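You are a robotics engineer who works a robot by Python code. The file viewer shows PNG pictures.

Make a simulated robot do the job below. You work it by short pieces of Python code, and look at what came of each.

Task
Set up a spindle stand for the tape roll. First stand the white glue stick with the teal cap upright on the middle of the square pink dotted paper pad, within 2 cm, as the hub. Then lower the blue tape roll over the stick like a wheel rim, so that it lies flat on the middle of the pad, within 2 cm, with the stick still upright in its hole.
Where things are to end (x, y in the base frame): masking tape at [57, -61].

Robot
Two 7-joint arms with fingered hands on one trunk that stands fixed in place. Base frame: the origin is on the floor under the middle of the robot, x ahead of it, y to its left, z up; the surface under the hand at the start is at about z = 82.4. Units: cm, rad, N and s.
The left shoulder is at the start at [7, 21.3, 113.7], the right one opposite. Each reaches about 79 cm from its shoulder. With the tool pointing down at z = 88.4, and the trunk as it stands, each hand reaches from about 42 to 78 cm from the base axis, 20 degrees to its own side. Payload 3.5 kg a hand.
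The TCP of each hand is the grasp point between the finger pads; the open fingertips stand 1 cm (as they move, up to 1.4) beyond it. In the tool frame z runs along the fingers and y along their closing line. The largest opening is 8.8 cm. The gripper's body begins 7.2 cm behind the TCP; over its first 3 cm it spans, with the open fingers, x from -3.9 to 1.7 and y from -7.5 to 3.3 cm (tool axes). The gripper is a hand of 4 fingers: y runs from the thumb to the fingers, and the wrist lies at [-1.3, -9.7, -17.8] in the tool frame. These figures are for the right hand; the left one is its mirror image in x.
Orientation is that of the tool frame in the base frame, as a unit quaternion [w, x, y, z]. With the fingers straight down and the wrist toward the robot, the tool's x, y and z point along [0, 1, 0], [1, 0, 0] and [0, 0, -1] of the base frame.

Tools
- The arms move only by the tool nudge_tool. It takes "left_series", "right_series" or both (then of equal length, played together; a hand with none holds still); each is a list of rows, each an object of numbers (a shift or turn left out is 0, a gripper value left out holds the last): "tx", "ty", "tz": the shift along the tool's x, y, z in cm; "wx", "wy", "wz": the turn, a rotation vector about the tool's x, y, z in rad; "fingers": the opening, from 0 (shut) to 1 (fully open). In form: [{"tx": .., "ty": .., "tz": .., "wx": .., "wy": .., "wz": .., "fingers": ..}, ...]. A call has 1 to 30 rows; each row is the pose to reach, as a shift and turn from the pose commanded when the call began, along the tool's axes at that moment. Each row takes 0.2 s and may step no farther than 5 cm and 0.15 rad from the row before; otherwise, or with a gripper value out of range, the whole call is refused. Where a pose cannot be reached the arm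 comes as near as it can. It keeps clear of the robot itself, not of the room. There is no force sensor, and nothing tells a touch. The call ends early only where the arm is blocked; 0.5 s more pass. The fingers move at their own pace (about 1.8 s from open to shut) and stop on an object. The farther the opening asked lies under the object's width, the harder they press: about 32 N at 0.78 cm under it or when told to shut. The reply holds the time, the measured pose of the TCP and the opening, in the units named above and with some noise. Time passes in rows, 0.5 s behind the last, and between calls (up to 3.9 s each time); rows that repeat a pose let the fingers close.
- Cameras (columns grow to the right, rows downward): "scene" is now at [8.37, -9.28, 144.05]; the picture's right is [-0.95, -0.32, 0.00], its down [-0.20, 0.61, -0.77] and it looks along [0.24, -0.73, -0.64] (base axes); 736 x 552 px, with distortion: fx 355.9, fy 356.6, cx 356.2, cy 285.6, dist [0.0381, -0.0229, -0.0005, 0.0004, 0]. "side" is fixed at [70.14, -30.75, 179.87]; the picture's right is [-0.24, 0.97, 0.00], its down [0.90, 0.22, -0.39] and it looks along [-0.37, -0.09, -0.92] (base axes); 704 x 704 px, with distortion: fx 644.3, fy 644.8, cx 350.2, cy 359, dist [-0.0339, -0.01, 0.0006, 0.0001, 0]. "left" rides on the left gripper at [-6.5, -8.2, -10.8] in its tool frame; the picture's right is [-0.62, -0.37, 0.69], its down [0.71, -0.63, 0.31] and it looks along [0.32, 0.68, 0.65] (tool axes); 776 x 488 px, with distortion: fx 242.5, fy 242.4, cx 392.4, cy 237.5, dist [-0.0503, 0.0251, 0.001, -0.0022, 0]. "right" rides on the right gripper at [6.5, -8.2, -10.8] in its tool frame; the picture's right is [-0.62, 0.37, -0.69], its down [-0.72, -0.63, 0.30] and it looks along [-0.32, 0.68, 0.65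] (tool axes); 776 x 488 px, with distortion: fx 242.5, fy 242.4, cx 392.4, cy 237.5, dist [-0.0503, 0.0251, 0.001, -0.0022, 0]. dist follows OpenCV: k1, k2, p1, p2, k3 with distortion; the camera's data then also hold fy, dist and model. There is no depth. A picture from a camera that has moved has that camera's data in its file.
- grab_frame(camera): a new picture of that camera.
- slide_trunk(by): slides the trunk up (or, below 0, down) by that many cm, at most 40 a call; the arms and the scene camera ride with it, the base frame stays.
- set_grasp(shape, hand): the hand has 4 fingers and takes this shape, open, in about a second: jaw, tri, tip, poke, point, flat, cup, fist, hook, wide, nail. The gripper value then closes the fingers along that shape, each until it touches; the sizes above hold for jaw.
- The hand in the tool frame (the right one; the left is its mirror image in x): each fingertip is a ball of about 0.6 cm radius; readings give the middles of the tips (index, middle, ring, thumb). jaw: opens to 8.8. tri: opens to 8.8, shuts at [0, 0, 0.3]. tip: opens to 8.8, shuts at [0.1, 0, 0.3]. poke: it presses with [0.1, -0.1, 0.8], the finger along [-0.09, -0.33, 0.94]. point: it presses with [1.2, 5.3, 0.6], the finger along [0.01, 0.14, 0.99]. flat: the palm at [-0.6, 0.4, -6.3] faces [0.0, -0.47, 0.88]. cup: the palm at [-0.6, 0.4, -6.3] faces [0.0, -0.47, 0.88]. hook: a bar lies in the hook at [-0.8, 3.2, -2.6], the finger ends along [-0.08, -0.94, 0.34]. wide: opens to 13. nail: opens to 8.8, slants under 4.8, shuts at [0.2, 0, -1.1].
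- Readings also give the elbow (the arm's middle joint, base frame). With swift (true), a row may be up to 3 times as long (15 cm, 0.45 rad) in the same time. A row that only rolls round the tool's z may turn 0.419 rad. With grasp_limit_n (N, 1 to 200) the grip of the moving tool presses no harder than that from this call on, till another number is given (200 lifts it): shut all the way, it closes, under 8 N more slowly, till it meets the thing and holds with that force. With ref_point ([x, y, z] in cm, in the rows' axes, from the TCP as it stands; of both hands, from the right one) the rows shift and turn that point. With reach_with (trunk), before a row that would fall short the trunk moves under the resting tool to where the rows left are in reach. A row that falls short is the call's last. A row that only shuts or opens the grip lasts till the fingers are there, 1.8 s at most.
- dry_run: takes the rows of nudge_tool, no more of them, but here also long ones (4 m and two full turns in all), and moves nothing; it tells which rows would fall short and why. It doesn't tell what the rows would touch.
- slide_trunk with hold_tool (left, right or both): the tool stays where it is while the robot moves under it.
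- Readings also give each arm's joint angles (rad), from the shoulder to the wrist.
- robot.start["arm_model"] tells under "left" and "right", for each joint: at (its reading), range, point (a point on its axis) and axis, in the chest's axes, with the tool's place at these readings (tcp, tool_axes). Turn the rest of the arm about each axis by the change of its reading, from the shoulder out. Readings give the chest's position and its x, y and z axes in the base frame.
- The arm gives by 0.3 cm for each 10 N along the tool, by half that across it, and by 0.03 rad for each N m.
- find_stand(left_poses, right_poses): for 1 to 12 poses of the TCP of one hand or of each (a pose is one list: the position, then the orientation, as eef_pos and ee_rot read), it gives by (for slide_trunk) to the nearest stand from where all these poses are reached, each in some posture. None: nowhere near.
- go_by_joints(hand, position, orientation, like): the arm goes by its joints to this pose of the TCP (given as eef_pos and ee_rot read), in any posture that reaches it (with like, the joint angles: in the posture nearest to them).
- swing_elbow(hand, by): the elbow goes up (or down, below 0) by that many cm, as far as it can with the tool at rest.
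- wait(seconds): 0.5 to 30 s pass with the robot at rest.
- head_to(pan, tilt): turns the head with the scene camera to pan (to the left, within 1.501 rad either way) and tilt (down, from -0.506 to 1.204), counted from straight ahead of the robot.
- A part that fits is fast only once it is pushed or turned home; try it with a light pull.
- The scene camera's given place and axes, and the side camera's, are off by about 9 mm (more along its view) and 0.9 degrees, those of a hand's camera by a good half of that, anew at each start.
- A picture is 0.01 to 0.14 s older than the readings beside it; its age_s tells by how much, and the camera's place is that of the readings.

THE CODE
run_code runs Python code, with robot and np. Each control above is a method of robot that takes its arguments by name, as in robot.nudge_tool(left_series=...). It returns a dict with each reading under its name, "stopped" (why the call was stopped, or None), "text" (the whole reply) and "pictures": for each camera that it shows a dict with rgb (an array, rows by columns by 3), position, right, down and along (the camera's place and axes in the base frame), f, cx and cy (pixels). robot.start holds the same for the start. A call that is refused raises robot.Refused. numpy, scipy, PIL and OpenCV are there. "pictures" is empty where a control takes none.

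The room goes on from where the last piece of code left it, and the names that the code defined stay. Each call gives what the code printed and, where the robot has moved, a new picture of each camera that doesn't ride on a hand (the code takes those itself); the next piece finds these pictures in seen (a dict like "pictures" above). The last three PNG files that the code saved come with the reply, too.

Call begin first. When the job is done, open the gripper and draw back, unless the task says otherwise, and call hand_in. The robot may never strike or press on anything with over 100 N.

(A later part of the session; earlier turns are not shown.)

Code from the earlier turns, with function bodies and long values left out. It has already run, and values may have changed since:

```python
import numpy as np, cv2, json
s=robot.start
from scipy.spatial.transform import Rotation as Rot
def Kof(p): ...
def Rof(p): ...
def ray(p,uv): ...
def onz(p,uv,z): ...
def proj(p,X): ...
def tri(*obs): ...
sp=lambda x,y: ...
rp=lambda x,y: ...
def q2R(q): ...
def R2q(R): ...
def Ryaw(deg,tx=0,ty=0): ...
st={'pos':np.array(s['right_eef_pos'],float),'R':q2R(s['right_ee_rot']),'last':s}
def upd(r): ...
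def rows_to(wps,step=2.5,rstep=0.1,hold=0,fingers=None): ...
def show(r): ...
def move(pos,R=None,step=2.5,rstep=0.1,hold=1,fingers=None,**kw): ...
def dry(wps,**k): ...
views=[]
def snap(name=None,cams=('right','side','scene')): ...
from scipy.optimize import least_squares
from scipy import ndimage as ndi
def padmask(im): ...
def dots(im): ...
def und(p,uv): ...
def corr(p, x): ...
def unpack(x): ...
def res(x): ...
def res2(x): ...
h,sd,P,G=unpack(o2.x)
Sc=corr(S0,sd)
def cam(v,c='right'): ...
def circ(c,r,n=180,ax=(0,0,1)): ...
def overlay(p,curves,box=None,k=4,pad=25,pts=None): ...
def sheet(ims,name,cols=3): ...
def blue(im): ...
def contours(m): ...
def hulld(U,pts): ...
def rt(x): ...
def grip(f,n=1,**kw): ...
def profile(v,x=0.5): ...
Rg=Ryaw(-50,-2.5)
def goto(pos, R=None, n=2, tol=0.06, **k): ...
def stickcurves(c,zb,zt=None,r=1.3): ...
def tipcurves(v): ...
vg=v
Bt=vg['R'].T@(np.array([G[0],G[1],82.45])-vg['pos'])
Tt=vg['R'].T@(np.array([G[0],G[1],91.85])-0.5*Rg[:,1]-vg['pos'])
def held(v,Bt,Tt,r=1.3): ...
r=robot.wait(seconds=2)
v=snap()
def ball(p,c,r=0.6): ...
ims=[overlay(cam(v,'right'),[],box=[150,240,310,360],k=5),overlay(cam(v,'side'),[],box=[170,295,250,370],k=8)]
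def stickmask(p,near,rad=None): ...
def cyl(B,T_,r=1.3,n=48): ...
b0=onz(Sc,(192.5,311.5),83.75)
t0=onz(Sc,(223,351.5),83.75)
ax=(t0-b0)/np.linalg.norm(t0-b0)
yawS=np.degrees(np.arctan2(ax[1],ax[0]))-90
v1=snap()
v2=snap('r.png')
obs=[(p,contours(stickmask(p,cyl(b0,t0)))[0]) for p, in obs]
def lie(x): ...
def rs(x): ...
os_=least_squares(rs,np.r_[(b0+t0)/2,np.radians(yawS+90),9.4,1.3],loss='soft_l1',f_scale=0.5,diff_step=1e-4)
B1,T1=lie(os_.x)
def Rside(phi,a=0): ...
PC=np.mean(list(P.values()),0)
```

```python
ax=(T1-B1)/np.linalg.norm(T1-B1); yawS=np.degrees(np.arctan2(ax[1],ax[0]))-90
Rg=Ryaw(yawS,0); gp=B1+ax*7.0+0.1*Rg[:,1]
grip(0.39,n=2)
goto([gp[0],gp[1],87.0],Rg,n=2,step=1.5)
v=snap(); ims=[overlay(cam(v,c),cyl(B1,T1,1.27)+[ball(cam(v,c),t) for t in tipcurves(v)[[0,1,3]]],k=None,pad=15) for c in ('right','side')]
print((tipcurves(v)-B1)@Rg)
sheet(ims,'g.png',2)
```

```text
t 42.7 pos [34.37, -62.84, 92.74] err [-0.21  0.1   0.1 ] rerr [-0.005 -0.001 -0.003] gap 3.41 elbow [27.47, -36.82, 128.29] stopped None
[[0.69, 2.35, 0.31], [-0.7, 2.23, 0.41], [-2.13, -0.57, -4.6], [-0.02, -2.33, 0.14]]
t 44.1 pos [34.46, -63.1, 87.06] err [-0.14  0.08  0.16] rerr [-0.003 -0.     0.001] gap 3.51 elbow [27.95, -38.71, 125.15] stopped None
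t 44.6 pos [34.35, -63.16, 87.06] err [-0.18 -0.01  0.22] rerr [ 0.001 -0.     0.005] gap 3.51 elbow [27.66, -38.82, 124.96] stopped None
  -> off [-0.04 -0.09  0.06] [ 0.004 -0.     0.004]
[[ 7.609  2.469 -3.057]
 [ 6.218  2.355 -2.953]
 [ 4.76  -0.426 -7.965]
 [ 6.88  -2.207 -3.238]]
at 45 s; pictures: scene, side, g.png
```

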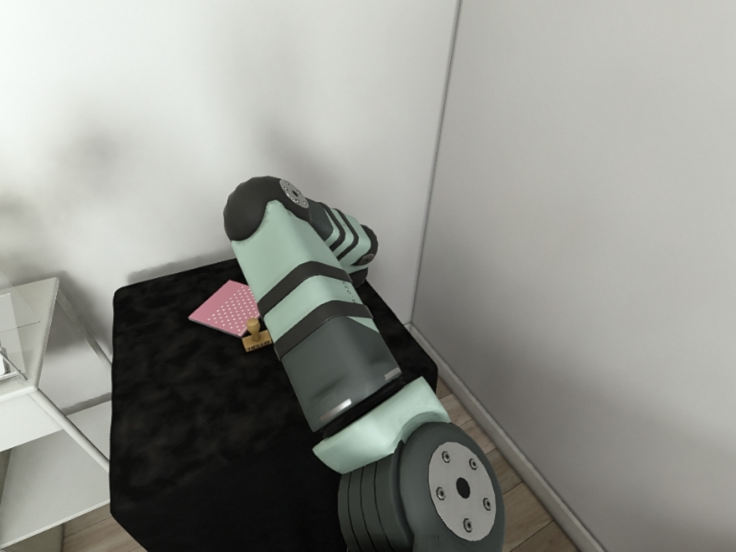

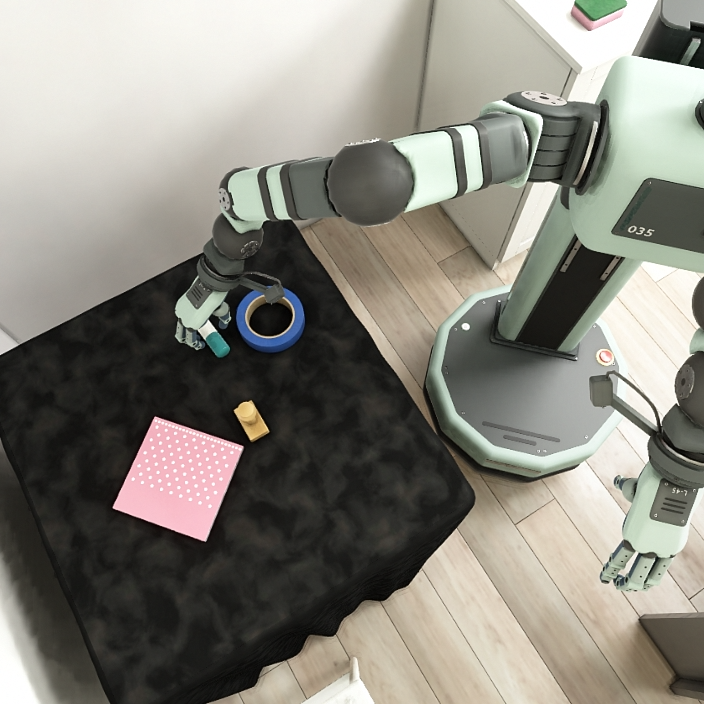

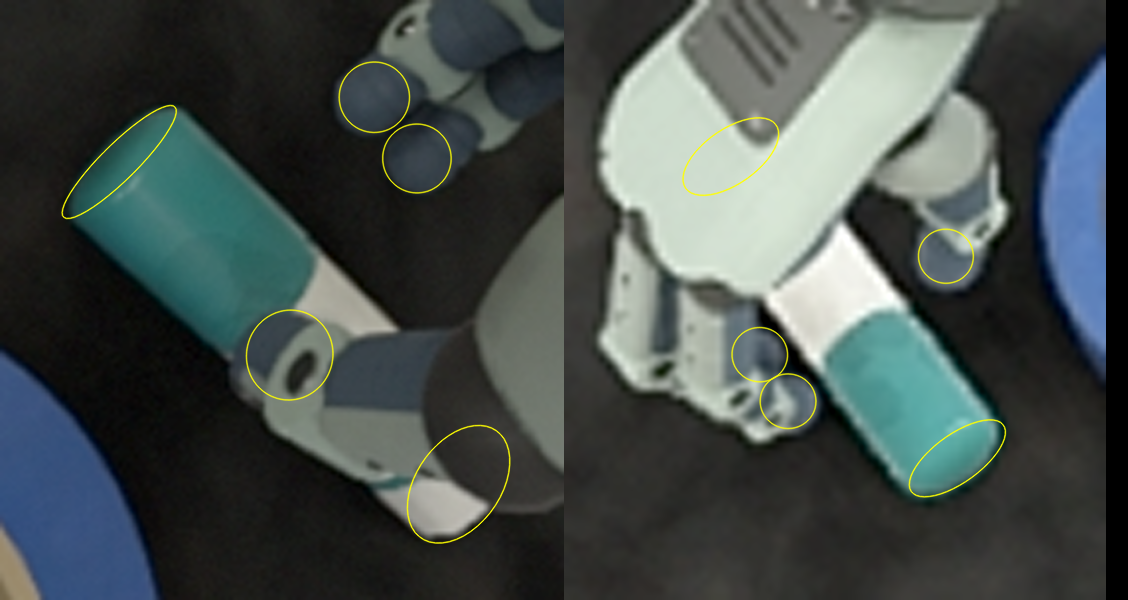

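```python
goto([gp[0],gp[1],83.85],Rg,n=2,step=0.8)
v=snap(); print((tipcurves(v)-B1)@Rg)
BOX=[305,235,445,365]
def ov(v,curves=None):
    p=cam(v); return overlay(p,(curves or [])+[ball(p,t) for t in tipcurves(v)[[0,1,3]]],box=BOX,k=4)
ims=[ov(v,cyl(B1,T1,1.27))]
grip(0.0,n=4,grasp_limit_n=6); v=snap(); ims.append(ov(v,cyl(B1,T1,1.27)))
for i in range(4):
    r=robot.wait(seconds=1.5); upd(r); print(r['time'],r['right_finger_gap'],r['right_fingertips']); v=snap(); ims.append(ov(v,cyl(B1,T1,1.27)))
sheet(ims,'g.png',3)
```

```text
t 45.9 pos [34.32, -63.01, 83.78] err [-0.25  0.06  0.15] rerr [-0.001  0.    -0.001] gap 3.51 elbow [28.45, -39.81, 122.71] stopped None
t 46.6 pos [34.33, -63.24, 83.74] err [-0.31 -0.11  0.04] rerr [-0.004  0.001 -0.006] gap 3.51 elbow [28.45, -39.81, 122.71] stopped None
  -> off [-0.06 -0.17 -0.11] [-0.003  0.001 -0.005]
[[ 7.511  2.511  0.258]
 [ 6.121  2.384  0.355]
 [ 4.719 -0.428 -4.657]
 [ 6.825 -2.173  0.091]]
t 48.6 pos [34.31, -63.23, 83.72] err [-0.33 -0.1   0.02] rerr [-0.004  0.001 -0.006] gap 1.85 elbow [28.45, -39.81, 122.71] stopped None
[[0.77, 1.62, 0.31], [-0.69, 1.56, 0.37], [-2.09, -0.55, -5.23], [-0.02, -1.62, 0.33]]
50.1 1.85 [[0.77, 1.62, 0.31], [-0.74, 1.42, 0.51], [-2.09, -0.36, -5.48], [-0.02, -1.62, 0.33]]
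51.6 1.85 [[0.77, 1.62, 0.31], [-0.74, 1.42, 0.51], [-2.09, -0.36, -5.48], [-0.02, -1.62, 0.33]]
53.1 1.89 [[0.83, 1.64, 0.31], [-0.74, 1.42, 0.51], [-2.09, -0.36, -5.48], [-0.02, -1.62, 0.33]]
54.6 1.89 [[0.83, 1.64, 0.31], [-0.74, 1.42, 0.51], [-2.09, -0.36, -5.48], [-0.02, -1.62, 0.33]]
at 55 s; pictures: scene, side, g.png
```

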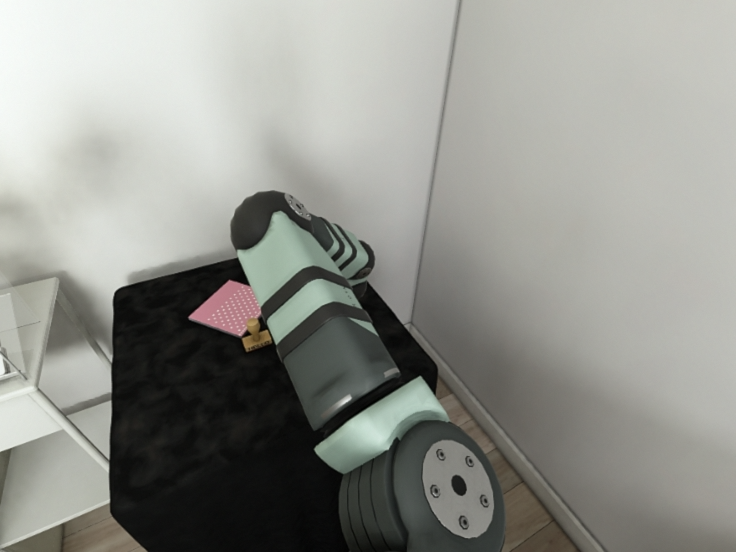

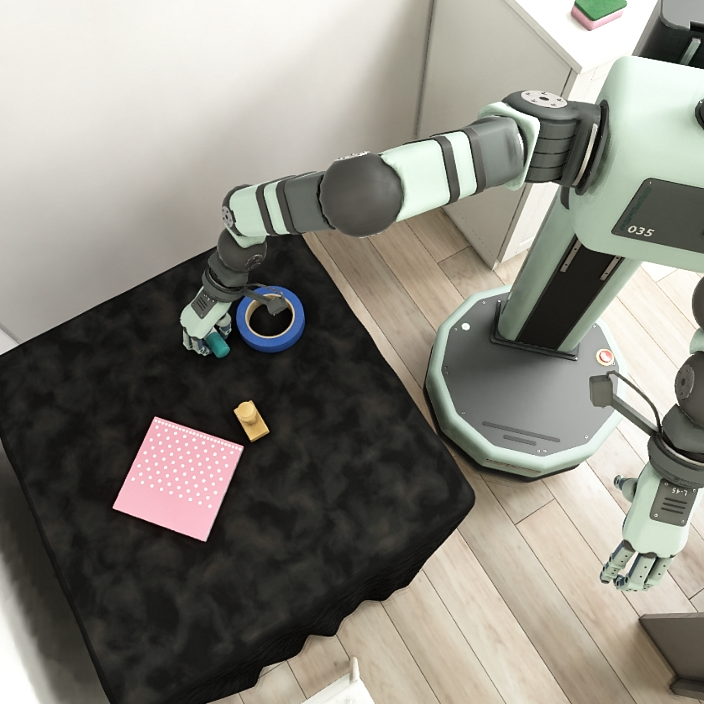

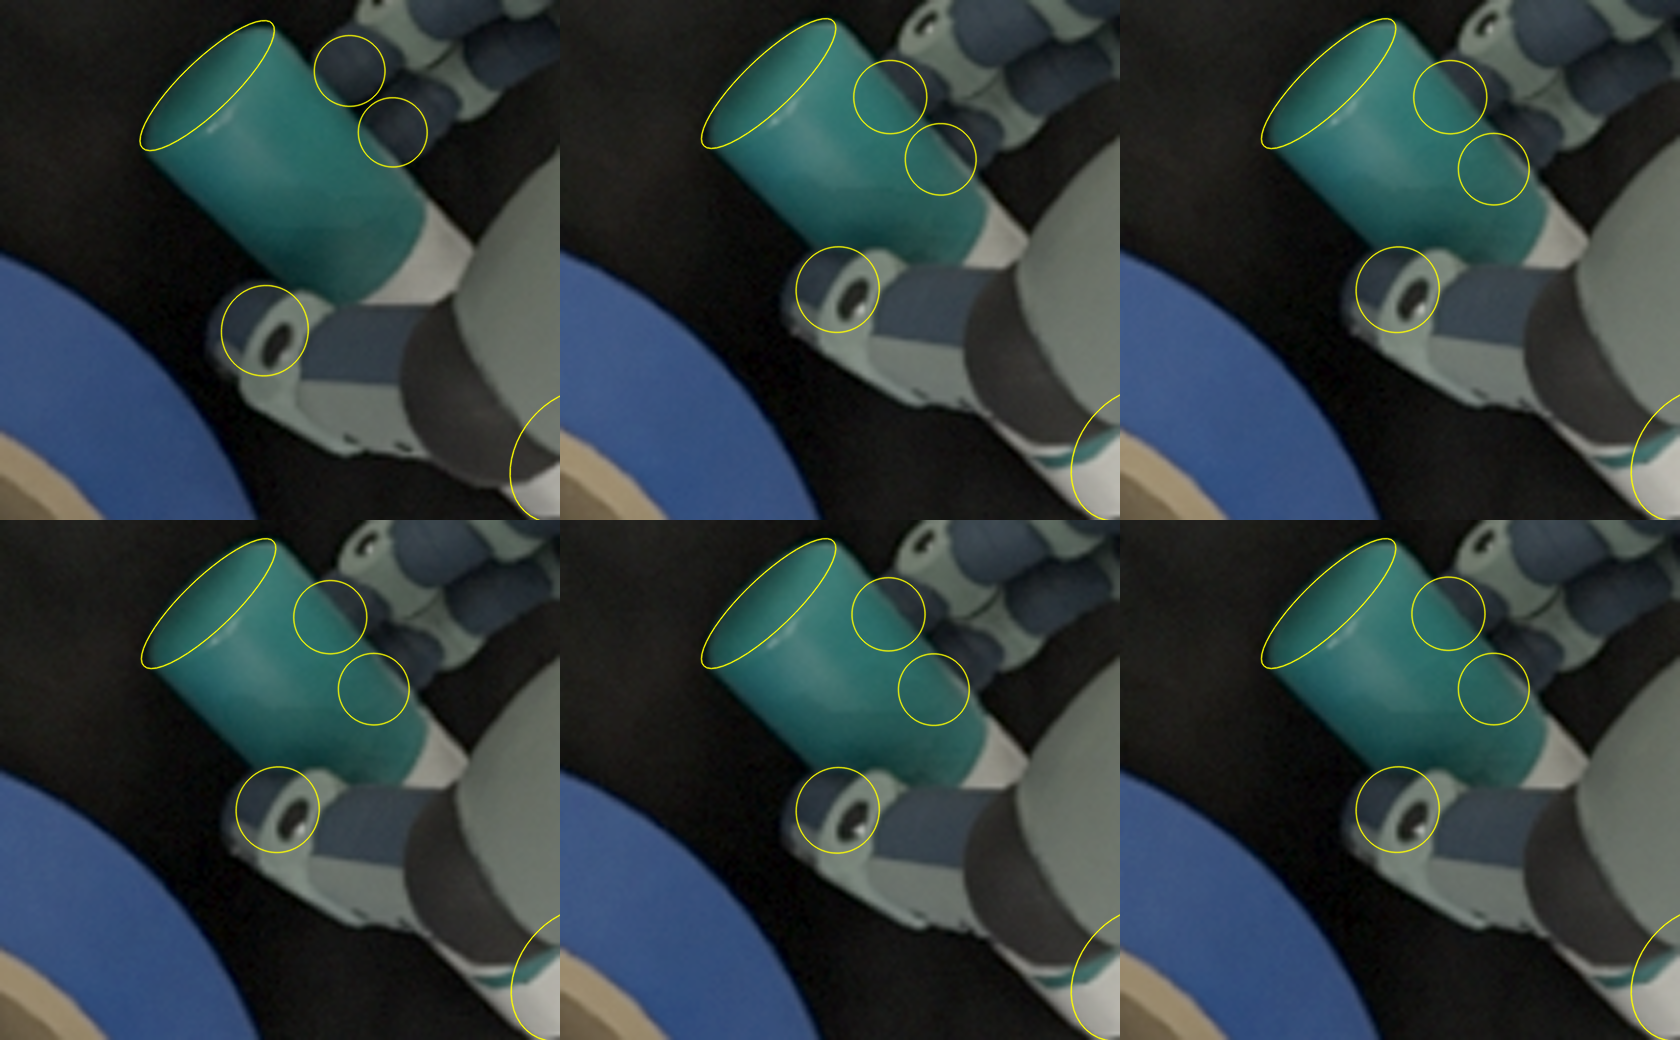

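```python
vg=v; Bt=vg['R'].T@(B1-vg['pos']); Tt=vg['R'].T@(T1-vg['pos']); print(Bt,Tt)
def held(v,r=1.27): return cyl(v['R']@Bt+v['pos'],v['R']@Tt+v['pos'],r)
BOX=[315,230,475,400]
ims=[ov(v,held(v))]
move(st['pos']+[0,0,1.2],step=0.4); v=snap(); ims.append(ov(v,held(v)))
for i in range(4):
    r=robot.wait(seconds=1.5); upd(r); print(r['time'],r['right_finger_gap'],r['right_fingertips']); v=snap(); ims.append(ov(v,held(v)))
sheet(ims,'g.png',3)
```

```text
[-6.829 -0.1    0.05 ] [ 2.789 -0.15   0.024]
t 55.8 pos [34.39, -63.0, 84.97] err [-0.25  0.13  0.07] rerr [-0.002  0.002  0.001] gap 1.89 elbow [28.39, -39.45, 123.74] stopped None
57.3 1.89 [[0.83, 1.64, 0.31], [-0.74, 1.42, 0.51], [-2.09, -0.36, -5.48], [-0.02, -1.62, 0.33]]
58.8 1.9 [[0.85, 1.54, 0.32], [-0.78, 1.53, 0.41], [-2.09, -0.36, -5.48], [0.16, -1.8, 0.17]]
60.3 1.94 [[0.85, 1.54, 0.32], [-0.66, 1.57, 0.43], [-2.09, -0.36, -5.48], [-0.06, -1.79, 0.33]]
61.8 1.94 [[0.85, 1.54, 0.32], [-0.66, 1.57, 0.43], [-2.09, -0.36, -5.48], [-0.06, -1.79, 0.33]]
at 62 s; pictures: scene, side, g.png
```

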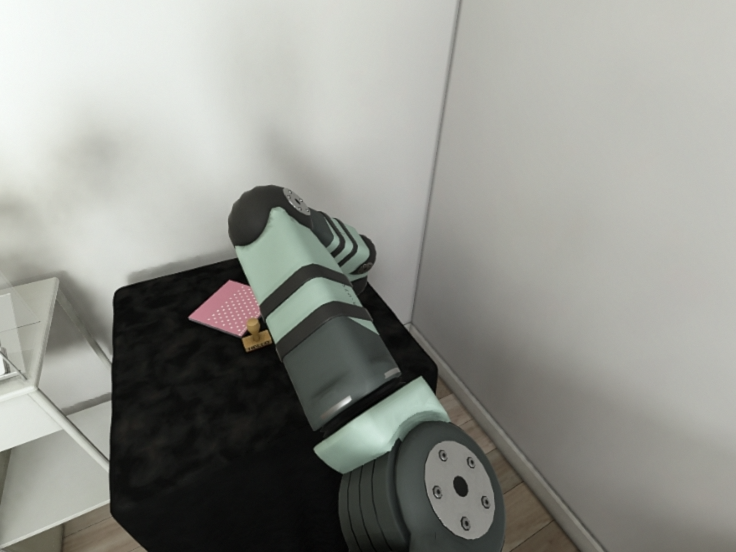

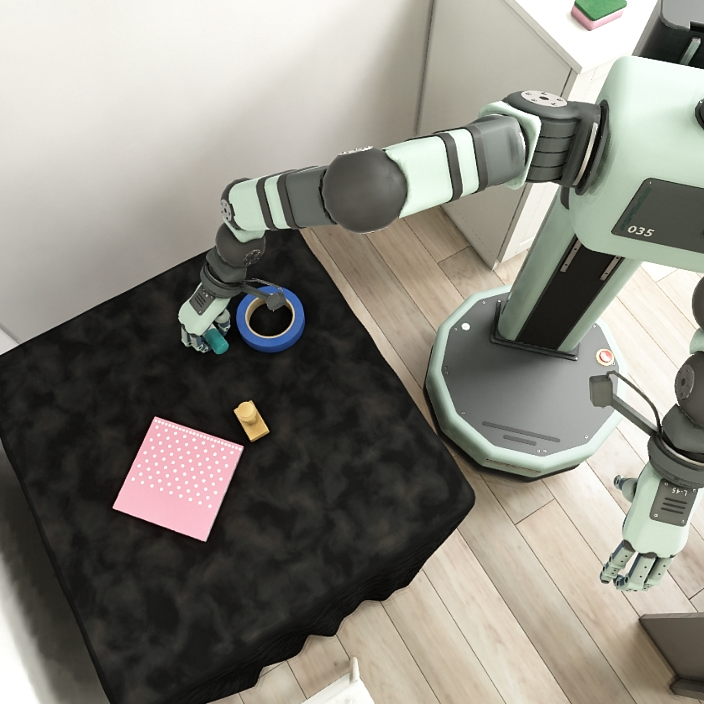

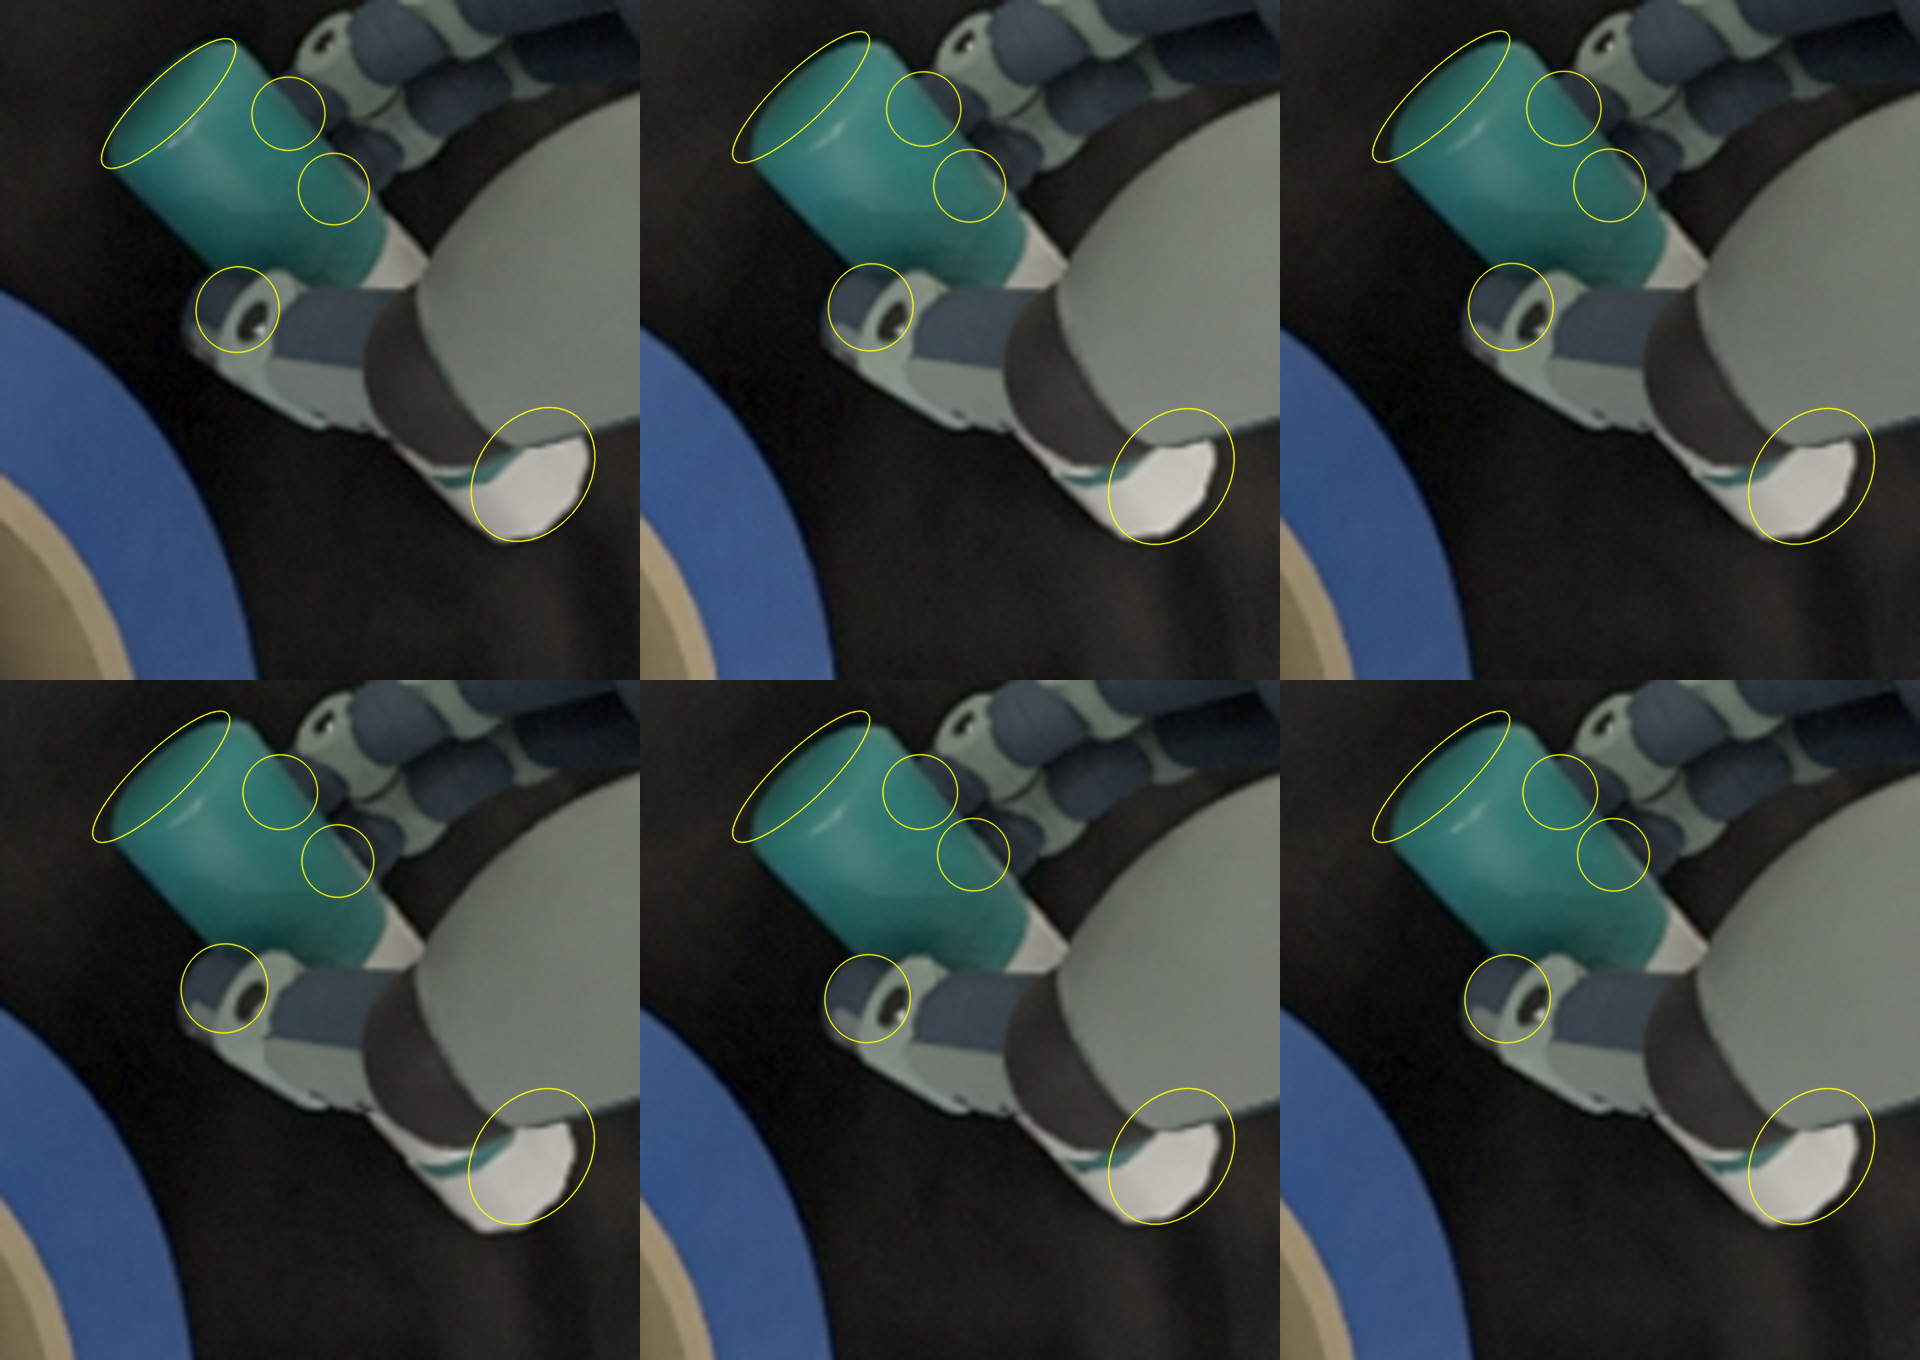

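```python
ims=[]
move(st['pos']+[0,0,7],step=1.0); v=snap(); ims.append(ov(v,held(v)))
assert st['last']['right_finger_gap']>1.7
move([55,-62,94],step=1.5); v=snap(); ims.append(ov(v,held(v)))
Rs=Rside(-52)
rv=Rot.from_matrix(st['R'].T@Rs).as_rotvec()
for t in np.linspace(0,1,7):
    R=st['R']@Rot.from_rotvec(rv*t).as_matrix(); pp=st['pos']+(np.array([PC[0],PC[1],95])-st['pos'])*t
    print(round(t,2),'wrist',(pp+R@[-1.3,-9.7,-17.8]).round(1),'knuckle',(pp+R@[-3.9,3.3,-7]).round(1),'base',(pp+R@Bt).round(1))
print('stamp',tri((Sc,sp(623,636)),(cam(views[0]),rp(696,528)),(cam(views[3]),rp(239,478))))
dry([([PC[0],PC[1],95],Rs),([PC[0],PC[1],90],Rs)])
sheet(ims,'g.png',3)
```

```text
t 63.6 pos [34.39, -63.21, 92.13] err [-0.25 -0.08  0.23] rerr [-0.002  0.002  0.001] gap 1.94 elbow [27.89, -37.24, 127.7] stopped None
t 67.1 pos [54.74, -62.13, 94.2] err [-0.26 -0.13  0.2 ] rerr [-0.002  0.002  0.001] gap 1.94 elbow [31.24, -35.31, 123.76] stopped None
0.0 wrist [ 46.6 -57.  111.8] knuckle [ 55.2 -67.1 101. ] base [ 50.7 -67.3  93.9]
0.17 wrist [ 43.5 -54.5 109. ] knuckle [ 52.3 -66.7 100.7] base [ 50.1 -66.1  92.7]
0.33 wrist [ 42.1 -51.5 105.4] knuckle [ 49.9 -65.6  99.6] base [ 50.3 -64.8  91.3]
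0.5 wrist [ 42.6 -48.2 101.5] knuckle [ 48.3 -63.9  97.8] base [ 51.2 -63.5  90. ]
0.67 wrist [ 44.9 -45.2  98. ] knuckle [ 47.8 -61.9  95.5] base [ 52.8 -62.5  88.9]
0.83 wrist [ 48.8 -42.9  95.2] knuckle [ 48.4 -59.9  93.2] base [ 54.9 -61.7  88.3]
1.0 wrist [ 53.7 -41.5  93.7] knuckle [ 50.2 -58.   91.1] base [ 57.2 -61.5  88.2]
stamp (array([ 45.89, -53.22,  89.16]), [0.08, 0.12, 0.15])
every row is in reach
right fingertips at the last pose, as now bent (base frame): [[55.9, -62.6, 90.9], [55.9, -62.7, 89.4], [53.8, -56.9, 88.0], [58.5, -60.6, 90.1]]
at 67 s; pictures: scene, side, g.png
```

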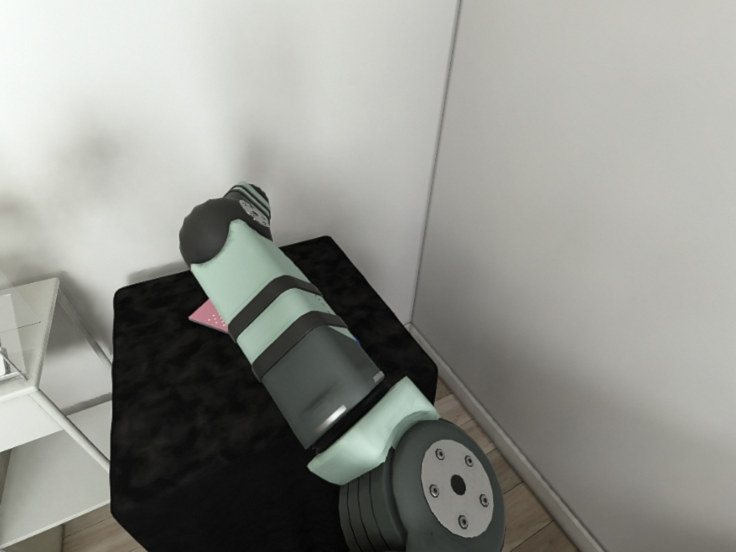

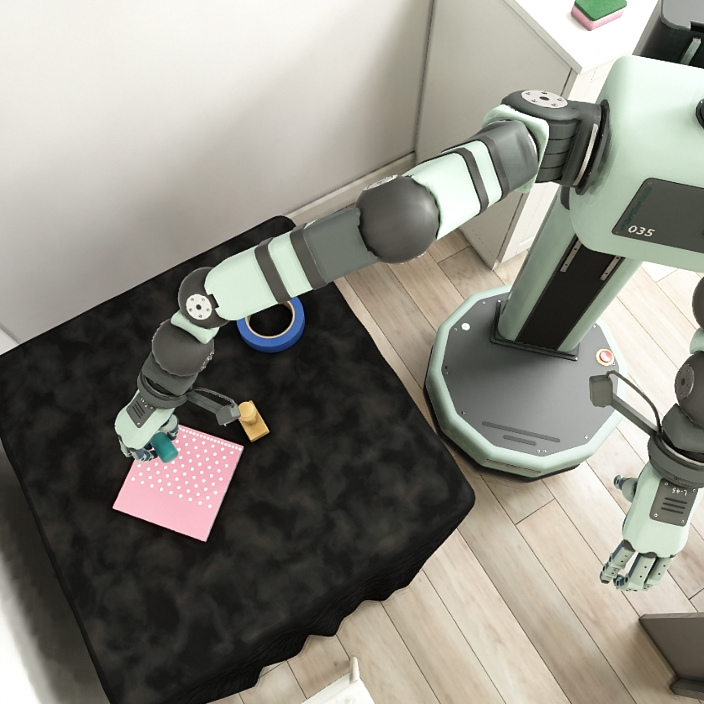

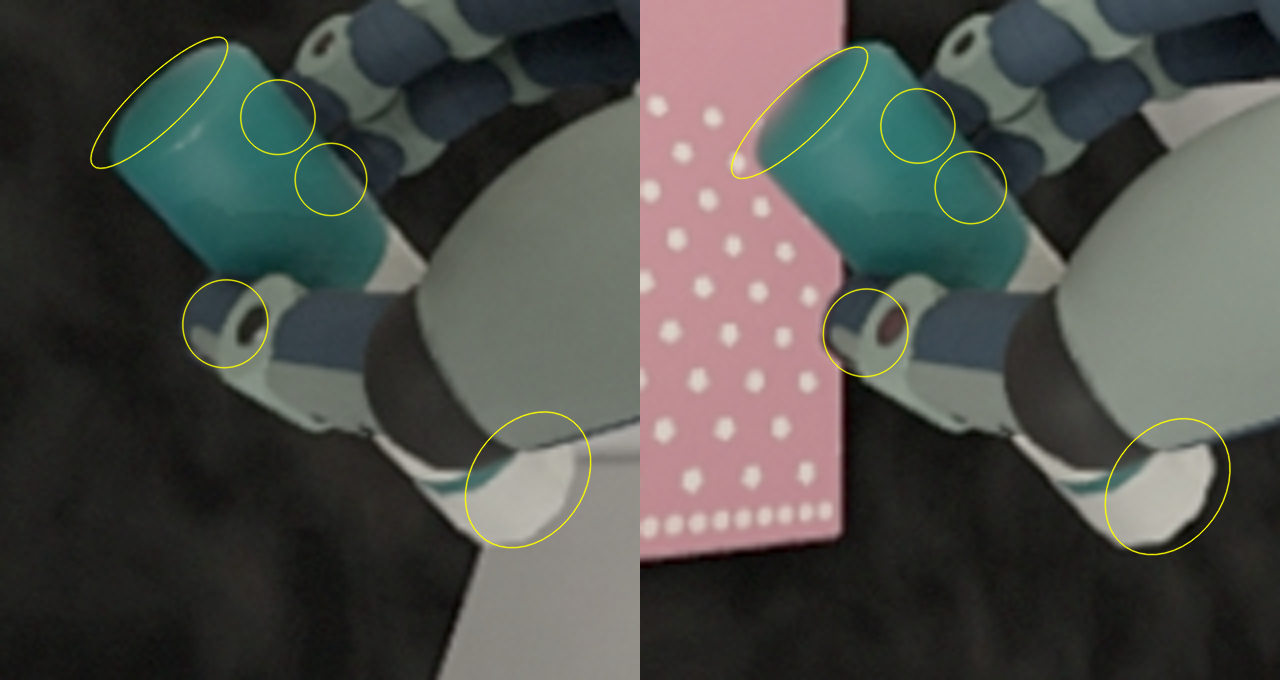

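```python
move([PC[0],PC[1],95.5],Rs,rstep=0.08,hold=2); v=snap('r.png')
print(st['last']['right_joint angles'],st['last']['right_fingertips'],st['last']['chest position'])
sheet([overlay(cam(v,c),held(v),k=None,pad=25) for c in ('right','side')],'g.png',2)
```

```text
t 73.4 pos [57.19, -61.42, 95.48] err [ 0.13  0.06 -0.02] rerr [-0.006  0.001 -0.   ] gap 1.93 elbow [34.16, -29.08, 104.39] stopped None
[1.342, 0.255, 0.01, 0.337, 1.321, 0.108, 2.124] [[0.72, 1.42, 0.26], [-0.67, 1.5, 0.29], [-2.09, -0.36, -5.48], [-0.06, -1.79, 0.33]] [0.34, -0.17, 113.69]
at 73 s; pictures: scene, side, r.png, g.png
```

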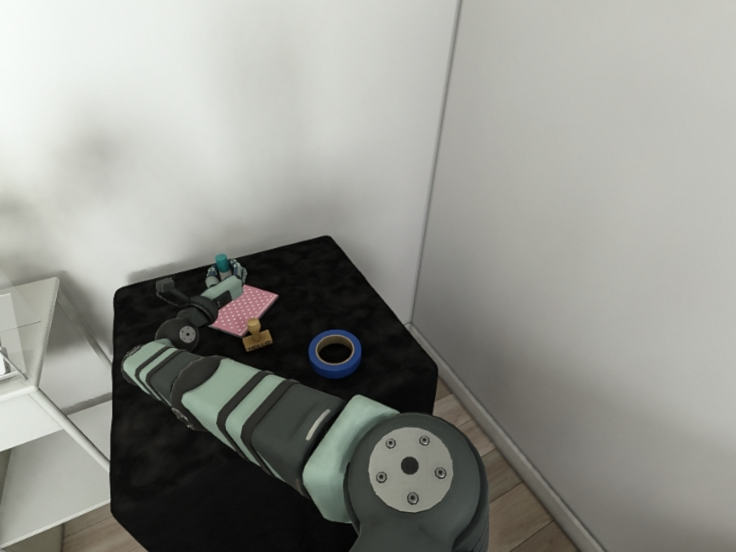

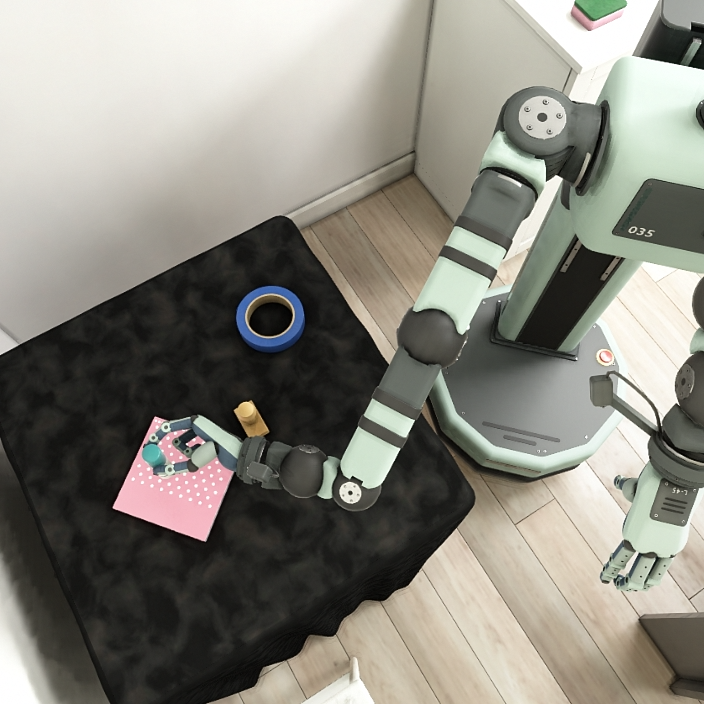

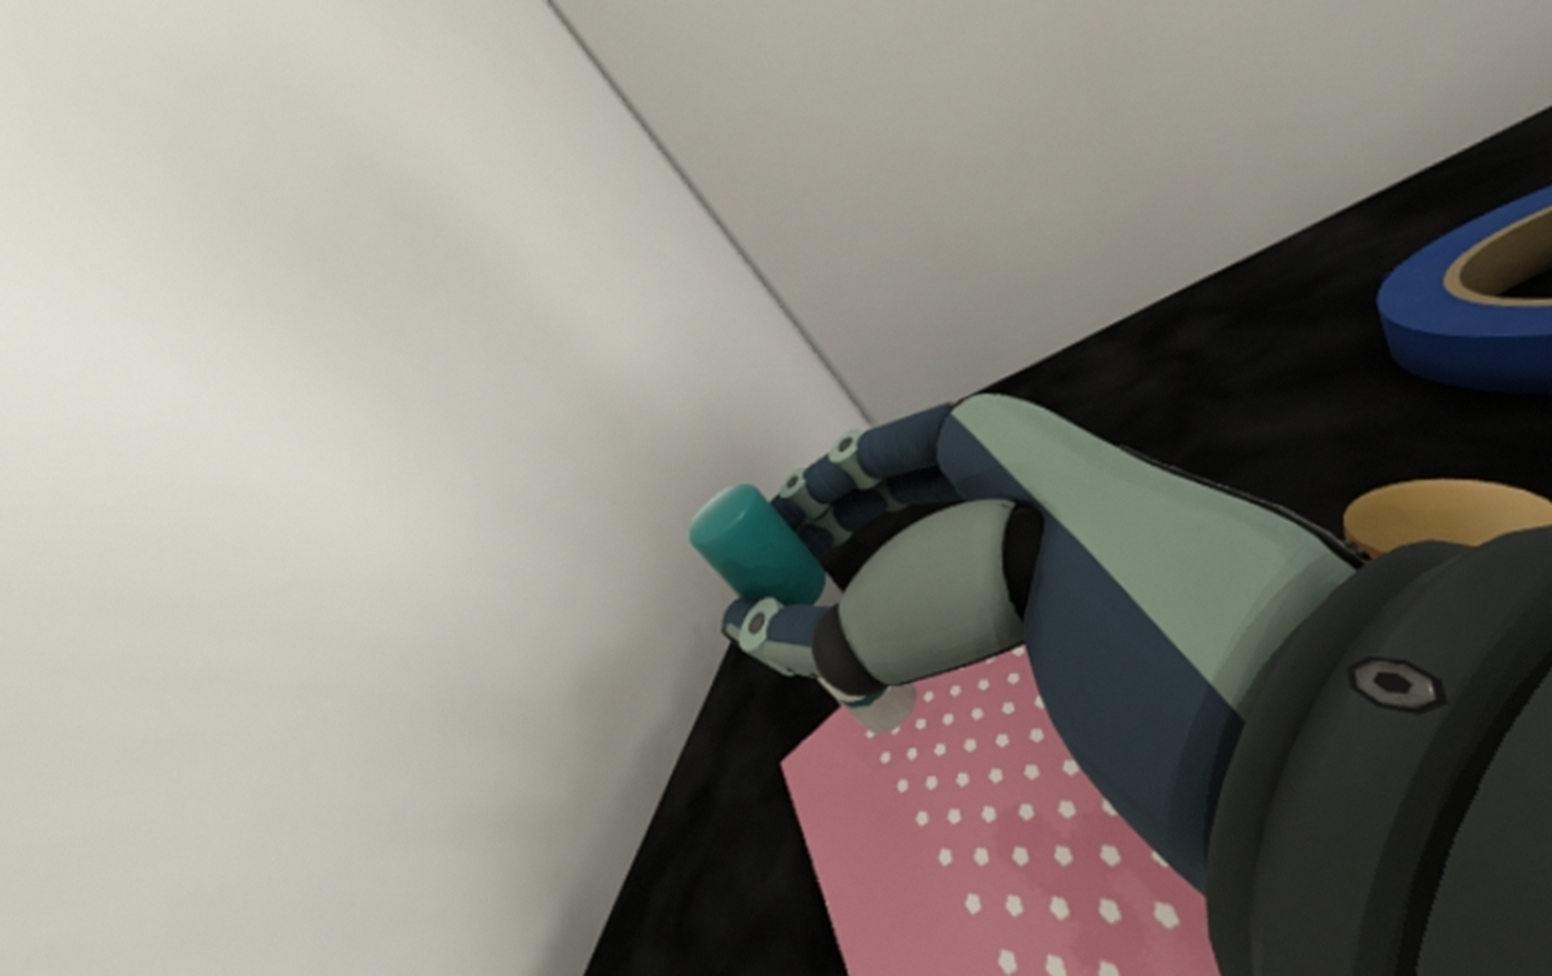

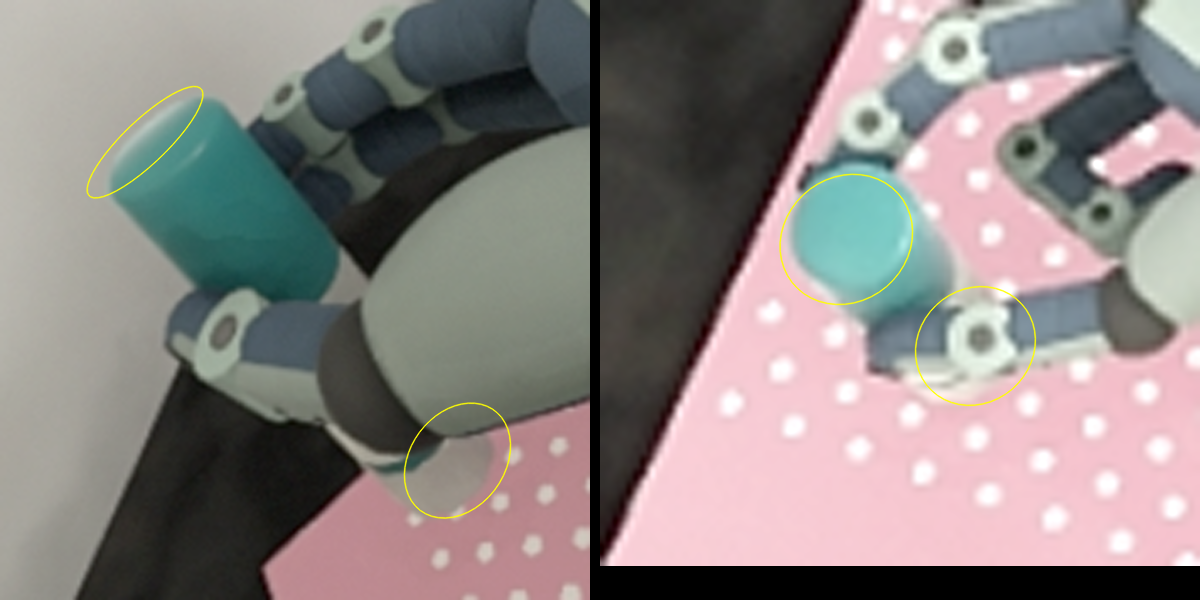

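```python
am=s['arm_model']['right']
def fk(read):
    q=np.array(read['right_joint angles'])-am['at']; Rm=np.eye(3); tt=np.zeros(3); pts=[]
    for i in range(7):
        pnt=np.array(am['point'][i]); a=np.array(am['axis'][i]); pts.append(Rm@pnt+tt)
        Ri=Rot.from_rotvec(a/np.linalg.norm(a)*q[i]).as_matrix(); tt=tt+Rm@(pnt-Ri@pnt); Rm=Rm@Ri
    pts.append(Rm@np.array(am['tcp'])+tt)
    return np.array(pts)@np.array(read['chest axes'])+read['chest position']
print(fk(st['last']).round(1))
pr,ps=cam(v),cam(v,'side')
a=overlay(pr,[],box=[335,232,475,382],k=7); b=overlay(ps,[],box=[132,430,192,490],k=14); c=overlay(v['scene'],[],box=[195,245,255,305],k=14)
sheet([a,b],'g.png',2); sheet([c],'c.png')
```

```text
[[  7.1 -14.5 113.7]
 [  7.1 -21.3 113.7]
 [ 15.4 -23.5 111.7]
 [ 34.2 -28.7 104.4]
 [ 53.8 -34.1  95.1]
 [ 53.5 -41.3  94.5]
 [ 53.6 -46.9  94.5]
 [ 56.8 -61.3  95.9]]
at 73 s; pictures: g.png, c.png
```

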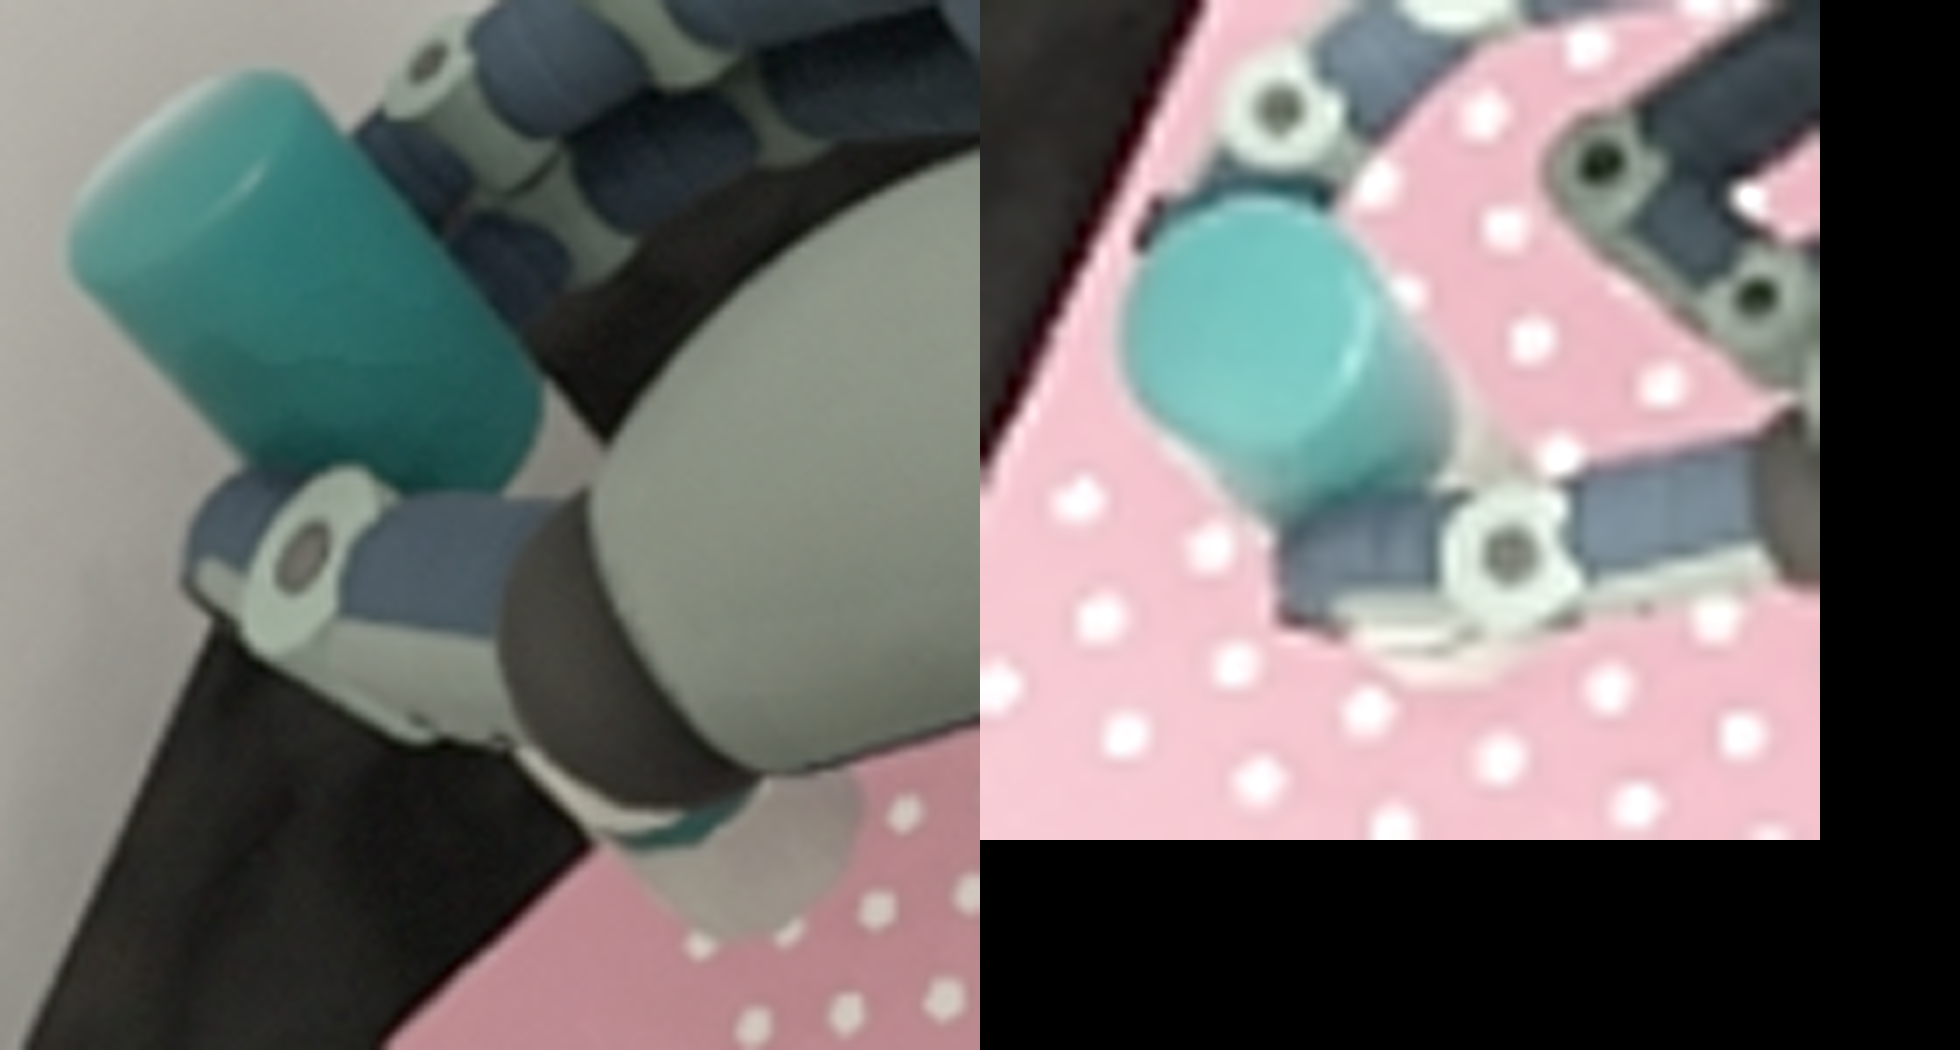

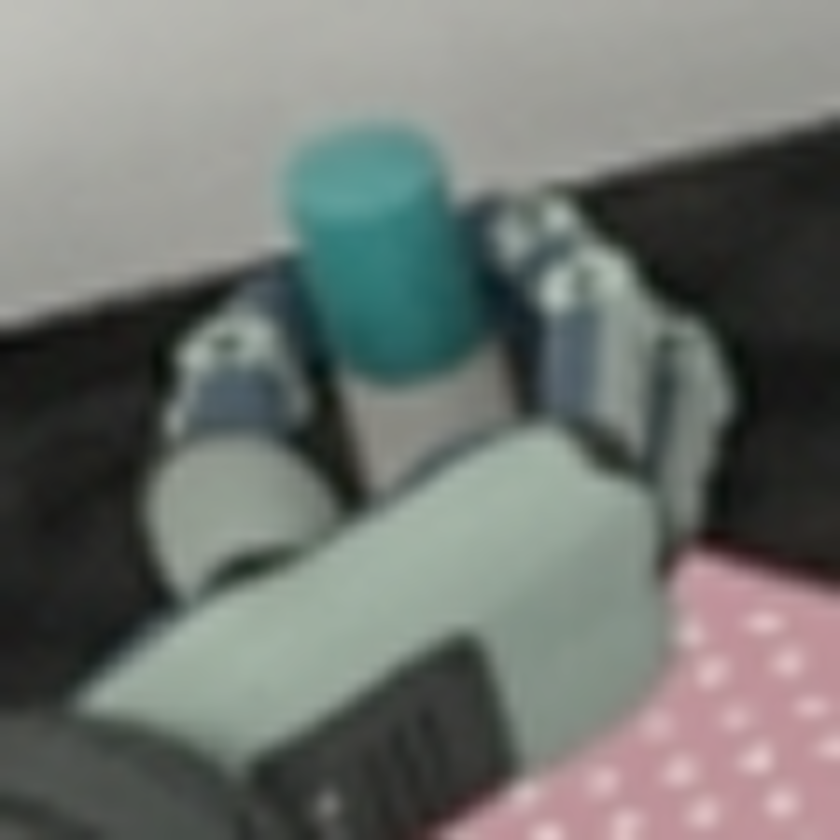

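```python
hp=np.array([(85,295),(160,385),(235,465),(540,785),(600,845),(680,920),(740,938),(800,920),(845,860),(862,805),(590,425),(545,375),(440,240),(350,135),(200,95),(130,160)],float); hp=(hp+.5)/7-.5+[335,232]
spn=np.array([(1118,335),(1140,255),(1200,205),(1260,195),(1330,215),(1400,305),(1460,385),(1520,460),(1150,420),(1250,510),(1450,688),(1380,670)],float)-[980,0]; spn=(spn+.5)/14-.5+[132,430]
def up(x,L=9.45):
    a=np.array([x[3],x[4],1.]);a/=np.linalg.norm(a); B=np.array(x[:3]); return B,B+a*L
def rs(x): return np.r_[hulld(proj(pr,np.vstack(cyl(*up(x),1.27))),hp),hulld(proj(ps,np.vstack(cyl(*up(x),1.3))),spn+x[5:7]),x[5:7]/1.0]
o3=least_squares(rs,np.r_[v['R']@Bt+v['pos'],0.01,0.01,0.01,0.01],x_scale=[1,1,1,.1,.1,1,1]); print(o3.x,o3.fun.round(1)); B2,T2=up(o3.x)
Bt2=v['R'].T@(B2-v['pos']);Tt2=v['R'].T@(T2-v['pos']); print(B2,T2,Bt2,Tt2,np.degrees(np.hypot(*o3.x[3:5])))
sheet([overlay(p,cyl(B2,T2,1.27),k=None,pad=15) for p in (pr,ps)],'g.png',2)
```

```text
[ 57.562 -61.954  88.472  -0.043   0.065  -0.181   1.079] [-0.9  0.2  0.4  0.4  0.1 -0.5 -0.   0.7 -0.3 -0.1  0.1 -0.4  0.1 -0.4  0.6 -0.5 -0.5  0.1  0.3 -0.1 -0.3 -0.9 -0.8 -0.6 -0.5 -1.6 -0.5 -0.7 -0.2  1.1]
[ 57.562 -61.954  88.472] [ 57.161 -61.345  97.894] [-7.01   0.004  0.623] [ 2.414 -0.013 -0.068] 4.4310548039387445
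at 73 s; pictures: g.png
```

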